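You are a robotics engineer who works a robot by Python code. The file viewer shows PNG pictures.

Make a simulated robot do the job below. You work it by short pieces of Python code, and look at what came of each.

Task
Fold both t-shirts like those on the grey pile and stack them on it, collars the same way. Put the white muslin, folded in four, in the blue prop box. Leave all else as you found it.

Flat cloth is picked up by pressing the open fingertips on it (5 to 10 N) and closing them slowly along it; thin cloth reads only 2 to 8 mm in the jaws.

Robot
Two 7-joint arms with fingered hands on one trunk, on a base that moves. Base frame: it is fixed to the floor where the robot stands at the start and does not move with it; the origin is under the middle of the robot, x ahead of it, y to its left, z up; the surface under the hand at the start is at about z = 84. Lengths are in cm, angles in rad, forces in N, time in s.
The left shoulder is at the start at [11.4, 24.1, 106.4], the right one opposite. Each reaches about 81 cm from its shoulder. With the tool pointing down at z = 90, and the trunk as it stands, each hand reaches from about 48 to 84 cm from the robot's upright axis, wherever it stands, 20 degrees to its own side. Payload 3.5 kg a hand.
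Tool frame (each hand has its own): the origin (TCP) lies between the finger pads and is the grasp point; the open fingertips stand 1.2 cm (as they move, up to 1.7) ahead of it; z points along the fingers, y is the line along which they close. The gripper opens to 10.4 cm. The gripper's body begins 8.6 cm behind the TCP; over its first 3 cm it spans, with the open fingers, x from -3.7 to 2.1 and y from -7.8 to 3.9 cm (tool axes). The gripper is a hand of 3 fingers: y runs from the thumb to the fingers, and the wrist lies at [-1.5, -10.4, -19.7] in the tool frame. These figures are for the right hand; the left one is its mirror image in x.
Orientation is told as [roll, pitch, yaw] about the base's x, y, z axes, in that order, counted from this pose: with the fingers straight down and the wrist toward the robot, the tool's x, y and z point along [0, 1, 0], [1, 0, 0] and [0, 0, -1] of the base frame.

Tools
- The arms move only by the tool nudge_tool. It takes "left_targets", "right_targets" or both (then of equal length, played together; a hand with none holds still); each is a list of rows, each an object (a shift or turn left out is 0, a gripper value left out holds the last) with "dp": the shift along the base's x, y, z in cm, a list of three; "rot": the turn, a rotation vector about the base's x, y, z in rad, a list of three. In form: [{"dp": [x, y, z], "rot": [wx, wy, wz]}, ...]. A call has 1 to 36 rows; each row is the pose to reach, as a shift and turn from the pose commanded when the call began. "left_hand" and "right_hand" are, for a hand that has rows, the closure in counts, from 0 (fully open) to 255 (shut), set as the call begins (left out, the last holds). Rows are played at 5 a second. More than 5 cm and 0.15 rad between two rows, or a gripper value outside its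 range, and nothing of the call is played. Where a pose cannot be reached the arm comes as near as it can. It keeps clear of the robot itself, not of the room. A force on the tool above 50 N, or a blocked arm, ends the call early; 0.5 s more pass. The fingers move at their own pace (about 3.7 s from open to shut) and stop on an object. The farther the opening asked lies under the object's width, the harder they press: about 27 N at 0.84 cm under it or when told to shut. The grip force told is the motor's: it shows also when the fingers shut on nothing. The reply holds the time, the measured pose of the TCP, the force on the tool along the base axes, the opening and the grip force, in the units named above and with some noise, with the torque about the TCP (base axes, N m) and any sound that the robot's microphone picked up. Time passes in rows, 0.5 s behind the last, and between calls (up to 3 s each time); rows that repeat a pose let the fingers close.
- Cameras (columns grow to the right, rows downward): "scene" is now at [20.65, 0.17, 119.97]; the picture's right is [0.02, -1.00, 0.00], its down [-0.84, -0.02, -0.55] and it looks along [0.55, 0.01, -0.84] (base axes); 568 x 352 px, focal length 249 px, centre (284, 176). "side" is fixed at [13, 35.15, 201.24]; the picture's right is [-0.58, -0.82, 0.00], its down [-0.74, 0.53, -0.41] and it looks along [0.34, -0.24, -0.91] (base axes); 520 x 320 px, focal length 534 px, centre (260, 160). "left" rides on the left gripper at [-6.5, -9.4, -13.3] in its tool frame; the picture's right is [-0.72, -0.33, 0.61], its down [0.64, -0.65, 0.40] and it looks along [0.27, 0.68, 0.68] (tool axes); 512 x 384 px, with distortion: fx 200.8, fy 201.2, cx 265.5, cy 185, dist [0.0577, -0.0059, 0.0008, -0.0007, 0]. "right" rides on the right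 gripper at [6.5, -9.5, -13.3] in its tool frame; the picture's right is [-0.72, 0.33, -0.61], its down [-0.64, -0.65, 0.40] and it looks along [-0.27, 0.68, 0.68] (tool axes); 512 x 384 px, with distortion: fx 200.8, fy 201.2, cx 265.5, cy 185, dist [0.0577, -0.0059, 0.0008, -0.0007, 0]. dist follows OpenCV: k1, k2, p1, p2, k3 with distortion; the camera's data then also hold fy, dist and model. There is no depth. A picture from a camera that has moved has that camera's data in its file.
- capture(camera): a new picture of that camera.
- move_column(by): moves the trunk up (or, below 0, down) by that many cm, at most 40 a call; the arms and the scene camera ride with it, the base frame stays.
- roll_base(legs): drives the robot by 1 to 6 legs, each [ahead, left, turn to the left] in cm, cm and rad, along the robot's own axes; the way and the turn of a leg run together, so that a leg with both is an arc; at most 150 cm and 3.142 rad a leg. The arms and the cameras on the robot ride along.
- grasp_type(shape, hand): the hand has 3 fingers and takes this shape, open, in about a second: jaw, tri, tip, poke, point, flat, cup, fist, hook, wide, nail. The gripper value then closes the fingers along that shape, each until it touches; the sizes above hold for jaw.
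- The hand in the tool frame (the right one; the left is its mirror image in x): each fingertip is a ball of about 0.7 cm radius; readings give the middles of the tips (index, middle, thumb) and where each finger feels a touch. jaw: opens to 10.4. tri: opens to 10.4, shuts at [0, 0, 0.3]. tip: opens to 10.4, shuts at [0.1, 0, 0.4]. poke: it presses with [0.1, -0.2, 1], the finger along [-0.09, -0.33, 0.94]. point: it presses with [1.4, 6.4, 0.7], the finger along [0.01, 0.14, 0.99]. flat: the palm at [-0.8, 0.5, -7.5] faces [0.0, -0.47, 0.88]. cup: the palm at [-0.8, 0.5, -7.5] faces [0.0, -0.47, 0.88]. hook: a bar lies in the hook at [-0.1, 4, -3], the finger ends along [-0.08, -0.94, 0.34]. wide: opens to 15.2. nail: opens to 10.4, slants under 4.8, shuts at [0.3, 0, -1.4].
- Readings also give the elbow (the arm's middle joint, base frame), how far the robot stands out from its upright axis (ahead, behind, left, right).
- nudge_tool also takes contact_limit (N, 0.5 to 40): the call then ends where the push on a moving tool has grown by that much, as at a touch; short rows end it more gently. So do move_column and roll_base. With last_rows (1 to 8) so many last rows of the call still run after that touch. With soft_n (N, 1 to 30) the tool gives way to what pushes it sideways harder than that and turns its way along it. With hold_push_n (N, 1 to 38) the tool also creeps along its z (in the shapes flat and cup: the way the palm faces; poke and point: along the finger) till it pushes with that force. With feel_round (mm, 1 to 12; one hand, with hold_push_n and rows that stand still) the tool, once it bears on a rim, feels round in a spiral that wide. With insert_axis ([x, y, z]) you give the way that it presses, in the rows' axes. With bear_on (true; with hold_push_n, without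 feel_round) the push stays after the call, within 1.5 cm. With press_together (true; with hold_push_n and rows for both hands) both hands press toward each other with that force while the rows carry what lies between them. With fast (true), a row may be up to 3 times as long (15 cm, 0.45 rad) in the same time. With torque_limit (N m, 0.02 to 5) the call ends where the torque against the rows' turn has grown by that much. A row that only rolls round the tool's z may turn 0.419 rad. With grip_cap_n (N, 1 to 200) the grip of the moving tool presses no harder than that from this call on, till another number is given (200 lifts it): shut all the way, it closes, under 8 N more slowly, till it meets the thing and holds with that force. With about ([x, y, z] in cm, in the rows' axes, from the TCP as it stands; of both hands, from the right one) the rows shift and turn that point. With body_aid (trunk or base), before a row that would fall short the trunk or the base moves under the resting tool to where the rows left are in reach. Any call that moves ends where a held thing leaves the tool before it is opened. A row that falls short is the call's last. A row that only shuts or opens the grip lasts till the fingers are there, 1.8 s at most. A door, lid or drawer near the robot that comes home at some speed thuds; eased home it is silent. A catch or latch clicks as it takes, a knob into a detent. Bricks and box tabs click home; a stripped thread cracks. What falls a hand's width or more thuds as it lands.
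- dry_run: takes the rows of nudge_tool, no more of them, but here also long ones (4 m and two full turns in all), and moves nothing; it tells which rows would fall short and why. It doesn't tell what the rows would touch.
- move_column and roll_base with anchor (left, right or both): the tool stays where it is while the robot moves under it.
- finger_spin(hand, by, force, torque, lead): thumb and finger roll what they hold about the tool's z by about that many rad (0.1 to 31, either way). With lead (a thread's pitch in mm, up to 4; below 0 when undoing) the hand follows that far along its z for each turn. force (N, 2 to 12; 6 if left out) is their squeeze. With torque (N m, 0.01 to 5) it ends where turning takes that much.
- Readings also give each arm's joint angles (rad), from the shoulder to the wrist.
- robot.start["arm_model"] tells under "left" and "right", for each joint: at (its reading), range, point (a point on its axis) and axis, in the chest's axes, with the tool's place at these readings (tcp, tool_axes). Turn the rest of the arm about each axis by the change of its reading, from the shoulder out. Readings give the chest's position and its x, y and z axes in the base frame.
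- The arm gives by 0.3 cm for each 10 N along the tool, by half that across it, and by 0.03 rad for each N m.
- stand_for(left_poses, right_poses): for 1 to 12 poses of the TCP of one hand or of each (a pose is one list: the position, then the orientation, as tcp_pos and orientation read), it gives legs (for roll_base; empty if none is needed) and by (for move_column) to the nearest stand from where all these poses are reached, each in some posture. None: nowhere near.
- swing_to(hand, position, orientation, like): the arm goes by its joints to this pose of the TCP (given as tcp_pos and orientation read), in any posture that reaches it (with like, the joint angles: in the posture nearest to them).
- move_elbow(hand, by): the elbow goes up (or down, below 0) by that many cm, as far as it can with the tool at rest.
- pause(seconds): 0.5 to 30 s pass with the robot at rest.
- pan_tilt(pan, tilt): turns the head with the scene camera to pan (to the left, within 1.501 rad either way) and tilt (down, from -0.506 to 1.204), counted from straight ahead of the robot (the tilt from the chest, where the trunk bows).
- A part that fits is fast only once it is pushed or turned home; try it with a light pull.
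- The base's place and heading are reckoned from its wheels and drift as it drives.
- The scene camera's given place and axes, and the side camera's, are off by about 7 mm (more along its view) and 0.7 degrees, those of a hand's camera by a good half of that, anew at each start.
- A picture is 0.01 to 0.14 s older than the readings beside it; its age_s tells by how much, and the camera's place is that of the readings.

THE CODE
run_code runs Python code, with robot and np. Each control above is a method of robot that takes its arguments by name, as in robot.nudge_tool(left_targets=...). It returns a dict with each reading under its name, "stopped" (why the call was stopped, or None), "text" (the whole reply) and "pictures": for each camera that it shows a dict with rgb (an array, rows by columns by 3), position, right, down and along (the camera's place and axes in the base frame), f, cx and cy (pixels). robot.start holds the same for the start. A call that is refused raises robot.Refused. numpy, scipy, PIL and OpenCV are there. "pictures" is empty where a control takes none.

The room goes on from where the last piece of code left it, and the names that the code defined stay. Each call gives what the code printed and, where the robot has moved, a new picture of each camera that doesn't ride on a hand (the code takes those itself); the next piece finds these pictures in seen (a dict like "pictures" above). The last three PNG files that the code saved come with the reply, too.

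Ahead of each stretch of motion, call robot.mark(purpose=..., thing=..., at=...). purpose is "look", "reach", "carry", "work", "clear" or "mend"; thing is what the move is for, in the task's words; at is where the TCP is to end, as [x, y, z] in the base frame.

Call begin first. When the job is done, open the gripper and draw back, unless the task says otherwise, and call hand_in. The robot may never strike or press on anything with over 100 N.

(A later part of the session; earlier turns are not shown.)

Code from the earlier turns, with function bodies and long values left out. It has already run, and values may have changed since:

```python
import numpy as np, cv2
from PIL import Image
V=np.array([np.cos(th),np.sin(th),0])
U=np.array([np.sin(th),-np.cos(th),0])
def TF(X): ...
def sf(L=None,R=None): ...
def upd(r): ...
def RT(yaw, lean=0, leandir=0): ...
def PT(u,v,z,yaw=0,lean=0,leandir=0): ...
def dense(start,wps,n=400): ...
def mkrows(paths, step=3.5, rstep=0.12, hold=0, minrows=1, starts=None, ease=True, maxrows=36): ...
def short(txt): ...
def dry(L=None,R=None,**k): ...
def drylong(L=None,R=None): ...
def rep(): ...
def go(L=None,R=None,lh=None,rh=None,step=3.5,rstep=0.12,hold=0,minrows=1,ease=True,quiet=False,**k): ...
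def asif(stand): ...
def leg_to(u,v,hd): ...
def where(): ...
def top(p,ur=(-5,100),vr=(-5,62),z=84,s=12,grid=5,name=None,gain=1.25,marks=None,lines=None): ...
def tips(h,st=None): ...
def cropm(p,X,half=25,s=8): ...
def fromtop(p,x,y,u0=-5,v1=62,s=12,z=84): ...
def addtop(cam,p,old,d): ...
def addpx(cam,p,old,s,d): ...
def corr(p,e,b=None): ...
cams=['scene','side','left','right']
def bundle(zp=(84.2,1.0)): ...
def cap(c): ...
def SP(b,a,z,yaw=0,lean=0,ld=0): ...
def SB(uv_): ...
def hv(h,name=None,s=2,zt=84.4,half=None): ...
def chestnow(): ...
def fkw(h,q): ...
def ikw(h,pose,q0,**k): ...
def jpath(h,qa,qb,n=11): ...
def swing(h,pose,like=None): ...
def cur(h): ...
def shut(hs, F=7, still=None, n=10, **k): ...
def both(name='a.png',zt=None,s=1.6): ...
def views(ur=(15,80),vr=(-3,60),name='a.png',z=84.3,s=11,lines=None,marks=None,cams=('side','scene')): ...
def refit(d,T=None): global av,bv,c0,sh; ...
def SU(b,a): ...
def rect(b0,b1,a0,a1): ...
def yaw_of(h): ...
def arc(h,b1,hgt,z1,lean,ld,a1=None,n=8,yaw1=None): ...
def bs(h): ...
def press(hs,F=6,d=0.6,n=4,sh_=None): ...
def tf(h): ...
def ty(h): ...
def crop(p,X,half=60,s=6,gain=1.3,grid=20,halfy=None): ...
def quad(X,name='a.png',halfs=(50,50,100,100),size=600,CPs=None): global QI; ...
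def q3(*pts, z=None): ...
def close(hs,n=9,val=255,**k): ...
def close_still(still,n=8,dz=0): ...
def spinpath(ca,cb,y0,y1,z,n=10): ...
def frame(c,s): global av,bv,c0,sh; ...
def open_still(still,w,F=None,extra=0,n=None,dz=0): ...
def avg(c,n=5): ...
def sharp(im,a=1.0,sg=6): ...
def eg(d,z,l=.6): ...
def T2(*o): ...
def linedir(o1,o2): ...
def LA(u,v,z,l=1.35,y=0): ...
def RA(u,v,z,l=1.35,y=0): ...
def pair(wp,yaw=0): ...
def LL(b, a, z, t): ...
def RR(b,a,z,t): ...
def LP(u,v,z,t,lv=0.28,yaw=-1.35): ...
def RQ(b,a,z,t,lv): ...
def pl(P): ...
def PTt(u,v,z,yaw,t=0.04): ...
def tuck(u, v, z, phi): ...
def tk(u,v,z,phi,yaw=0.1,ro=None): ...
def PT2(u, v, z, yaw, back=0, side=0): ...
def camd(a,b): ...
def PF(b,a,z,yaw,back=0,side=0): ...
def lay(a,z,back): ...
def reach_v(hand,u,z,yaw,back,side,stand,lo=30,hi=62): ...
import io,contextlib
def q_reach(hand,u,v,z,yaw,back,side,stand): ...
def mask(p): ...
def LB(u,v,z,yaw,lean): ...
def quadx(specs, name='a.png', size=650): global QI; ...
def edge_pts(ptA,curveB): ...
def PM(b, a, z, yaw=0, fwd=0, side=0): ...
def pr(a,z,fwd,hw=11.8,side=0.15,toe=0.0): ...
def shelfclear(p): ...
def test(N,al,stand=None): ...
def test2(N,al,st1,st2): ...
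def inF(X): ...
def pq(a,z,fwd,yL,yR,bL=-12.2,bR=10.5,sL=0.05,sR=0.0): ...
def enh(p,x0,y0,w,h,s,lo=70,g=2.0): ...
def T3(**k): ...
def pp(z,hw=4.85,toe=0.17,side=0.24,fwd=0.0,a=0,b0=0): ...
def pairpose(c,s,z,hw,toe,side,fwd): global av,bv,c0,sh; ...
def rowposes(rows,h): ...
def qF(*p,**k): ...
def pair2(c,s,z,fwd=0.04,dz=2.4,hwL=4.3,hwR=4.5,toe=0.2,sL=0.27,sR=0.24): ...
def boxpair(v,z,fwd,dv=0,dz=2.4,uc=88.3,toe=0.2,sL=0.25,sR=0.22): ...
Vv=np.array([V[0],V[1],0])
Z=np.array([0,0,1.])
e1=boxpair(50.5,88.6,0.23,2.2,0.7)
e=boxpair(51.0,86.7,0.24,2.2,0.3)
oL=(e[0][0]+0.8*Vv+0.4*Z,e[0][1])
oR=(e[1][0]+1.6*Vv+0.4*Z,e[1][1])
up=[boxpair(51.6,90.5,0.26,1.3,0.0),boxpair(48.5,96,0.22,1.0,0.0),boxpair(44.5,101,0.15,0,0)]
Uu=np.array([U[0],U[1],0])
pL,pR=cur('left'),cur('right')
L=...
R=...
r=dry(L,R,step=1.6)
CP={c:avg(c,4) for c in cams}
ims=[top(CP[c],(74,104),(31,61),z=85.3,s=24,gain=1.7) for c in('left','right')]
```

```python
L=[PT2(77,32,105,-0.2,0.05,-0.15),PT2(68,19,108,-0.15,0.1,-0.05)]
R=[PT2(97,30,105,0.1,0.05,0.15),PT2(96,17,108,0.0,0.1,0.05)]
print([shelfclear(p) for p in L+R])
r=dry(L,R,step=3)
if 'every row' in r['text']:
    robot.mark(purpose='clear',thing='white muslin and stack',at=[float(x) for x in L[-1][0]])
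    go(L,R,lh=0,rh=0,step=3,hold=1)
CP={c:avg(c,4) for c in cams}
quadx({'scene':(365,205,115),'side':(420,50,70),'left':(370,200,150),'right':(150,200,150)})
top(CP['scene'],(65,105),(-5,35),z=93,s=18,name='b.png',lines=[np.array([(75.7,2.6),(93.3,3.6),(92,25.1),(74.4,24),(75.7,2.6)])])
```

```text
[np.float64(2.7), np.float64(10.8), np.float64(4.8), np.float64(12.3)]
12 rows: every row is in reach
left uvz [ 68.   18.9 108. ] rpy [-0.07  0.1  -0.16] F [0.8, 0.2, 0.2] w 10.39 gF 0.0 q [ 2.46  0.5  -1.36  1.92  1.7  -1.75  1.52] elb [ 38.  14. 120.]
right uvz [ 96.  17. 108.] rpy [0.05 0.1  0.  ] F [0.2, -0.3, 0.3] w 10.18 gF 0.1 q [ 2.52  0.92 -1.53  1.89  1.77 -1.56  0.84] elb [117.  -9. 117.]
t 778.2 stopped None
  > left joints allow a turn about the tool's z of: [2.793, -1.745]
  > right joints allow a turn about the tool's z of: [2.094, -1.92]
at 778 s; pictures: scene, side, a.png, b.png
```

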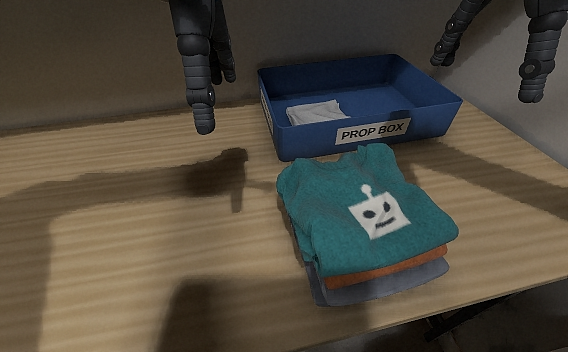

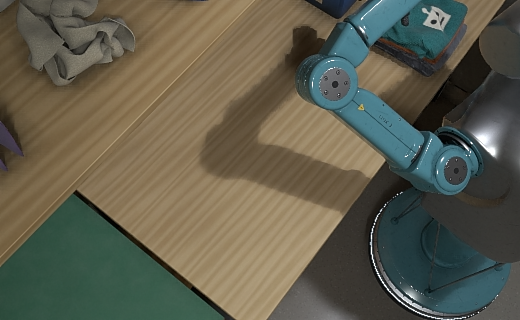

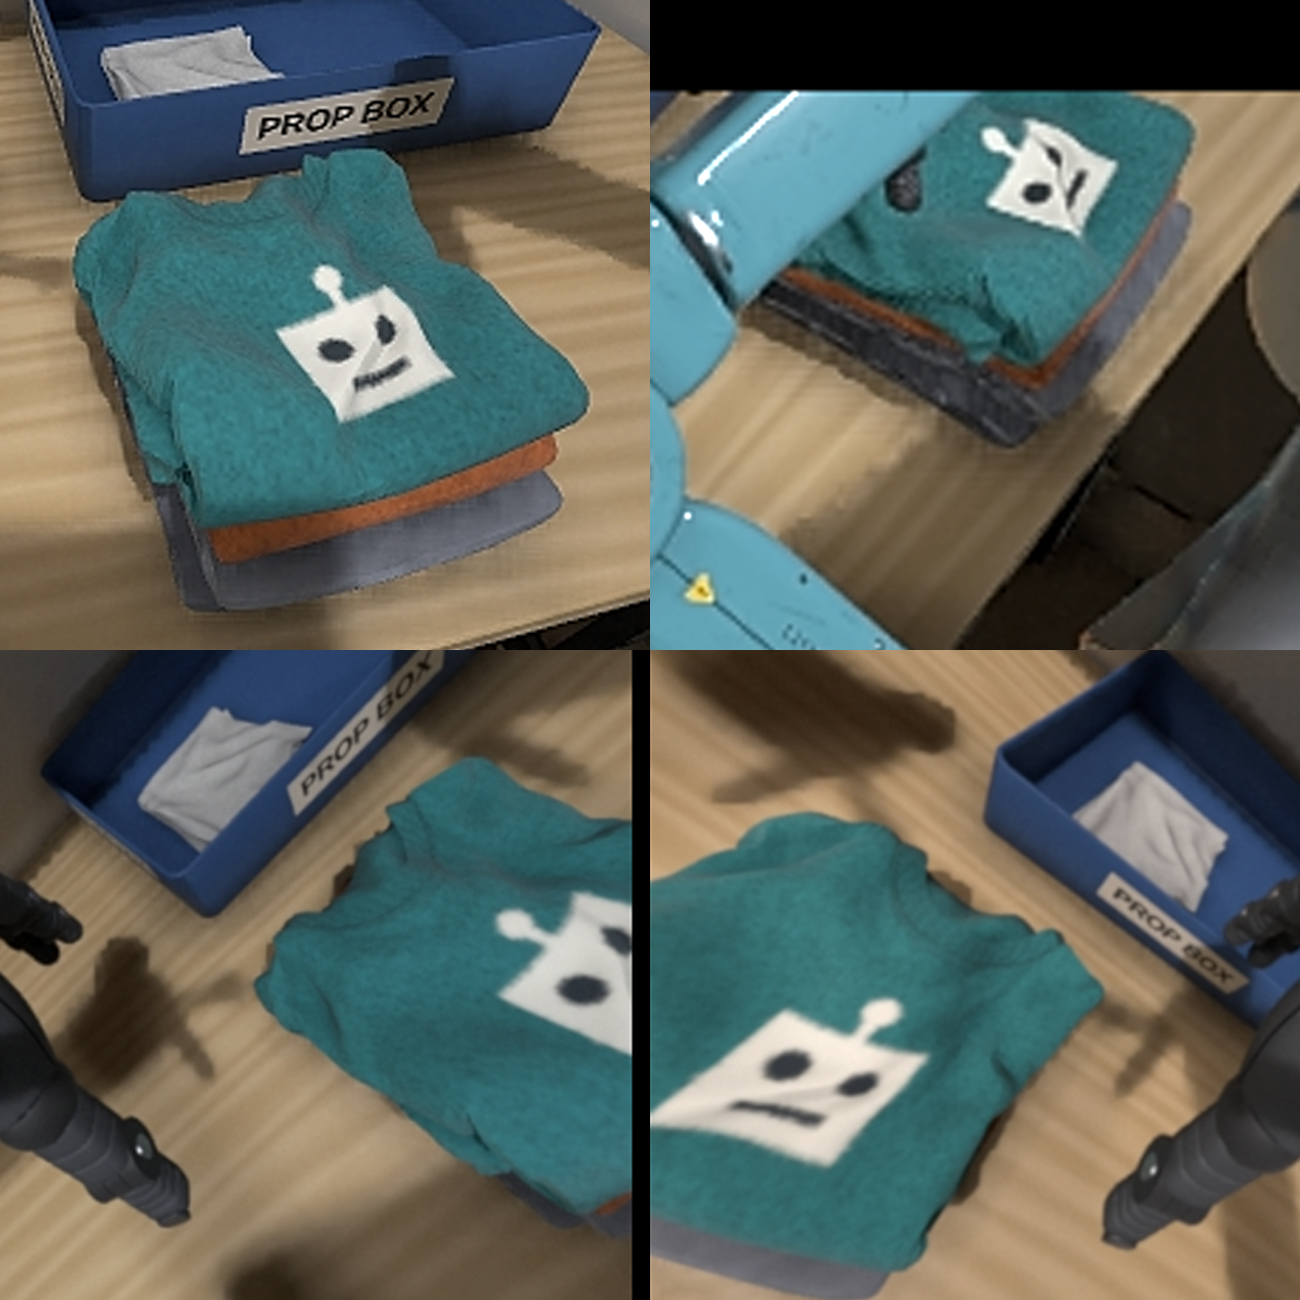

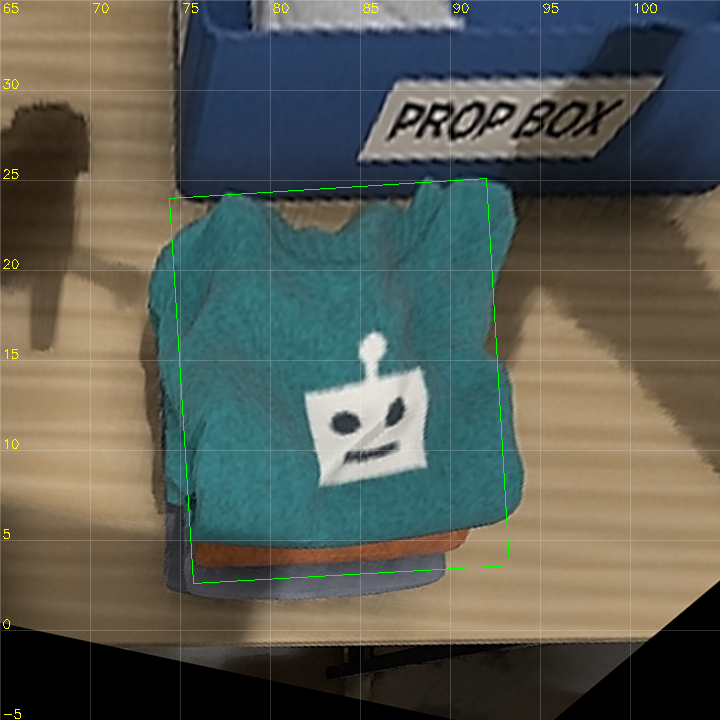

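Request:
hand_in()

```text
Handed in.
```

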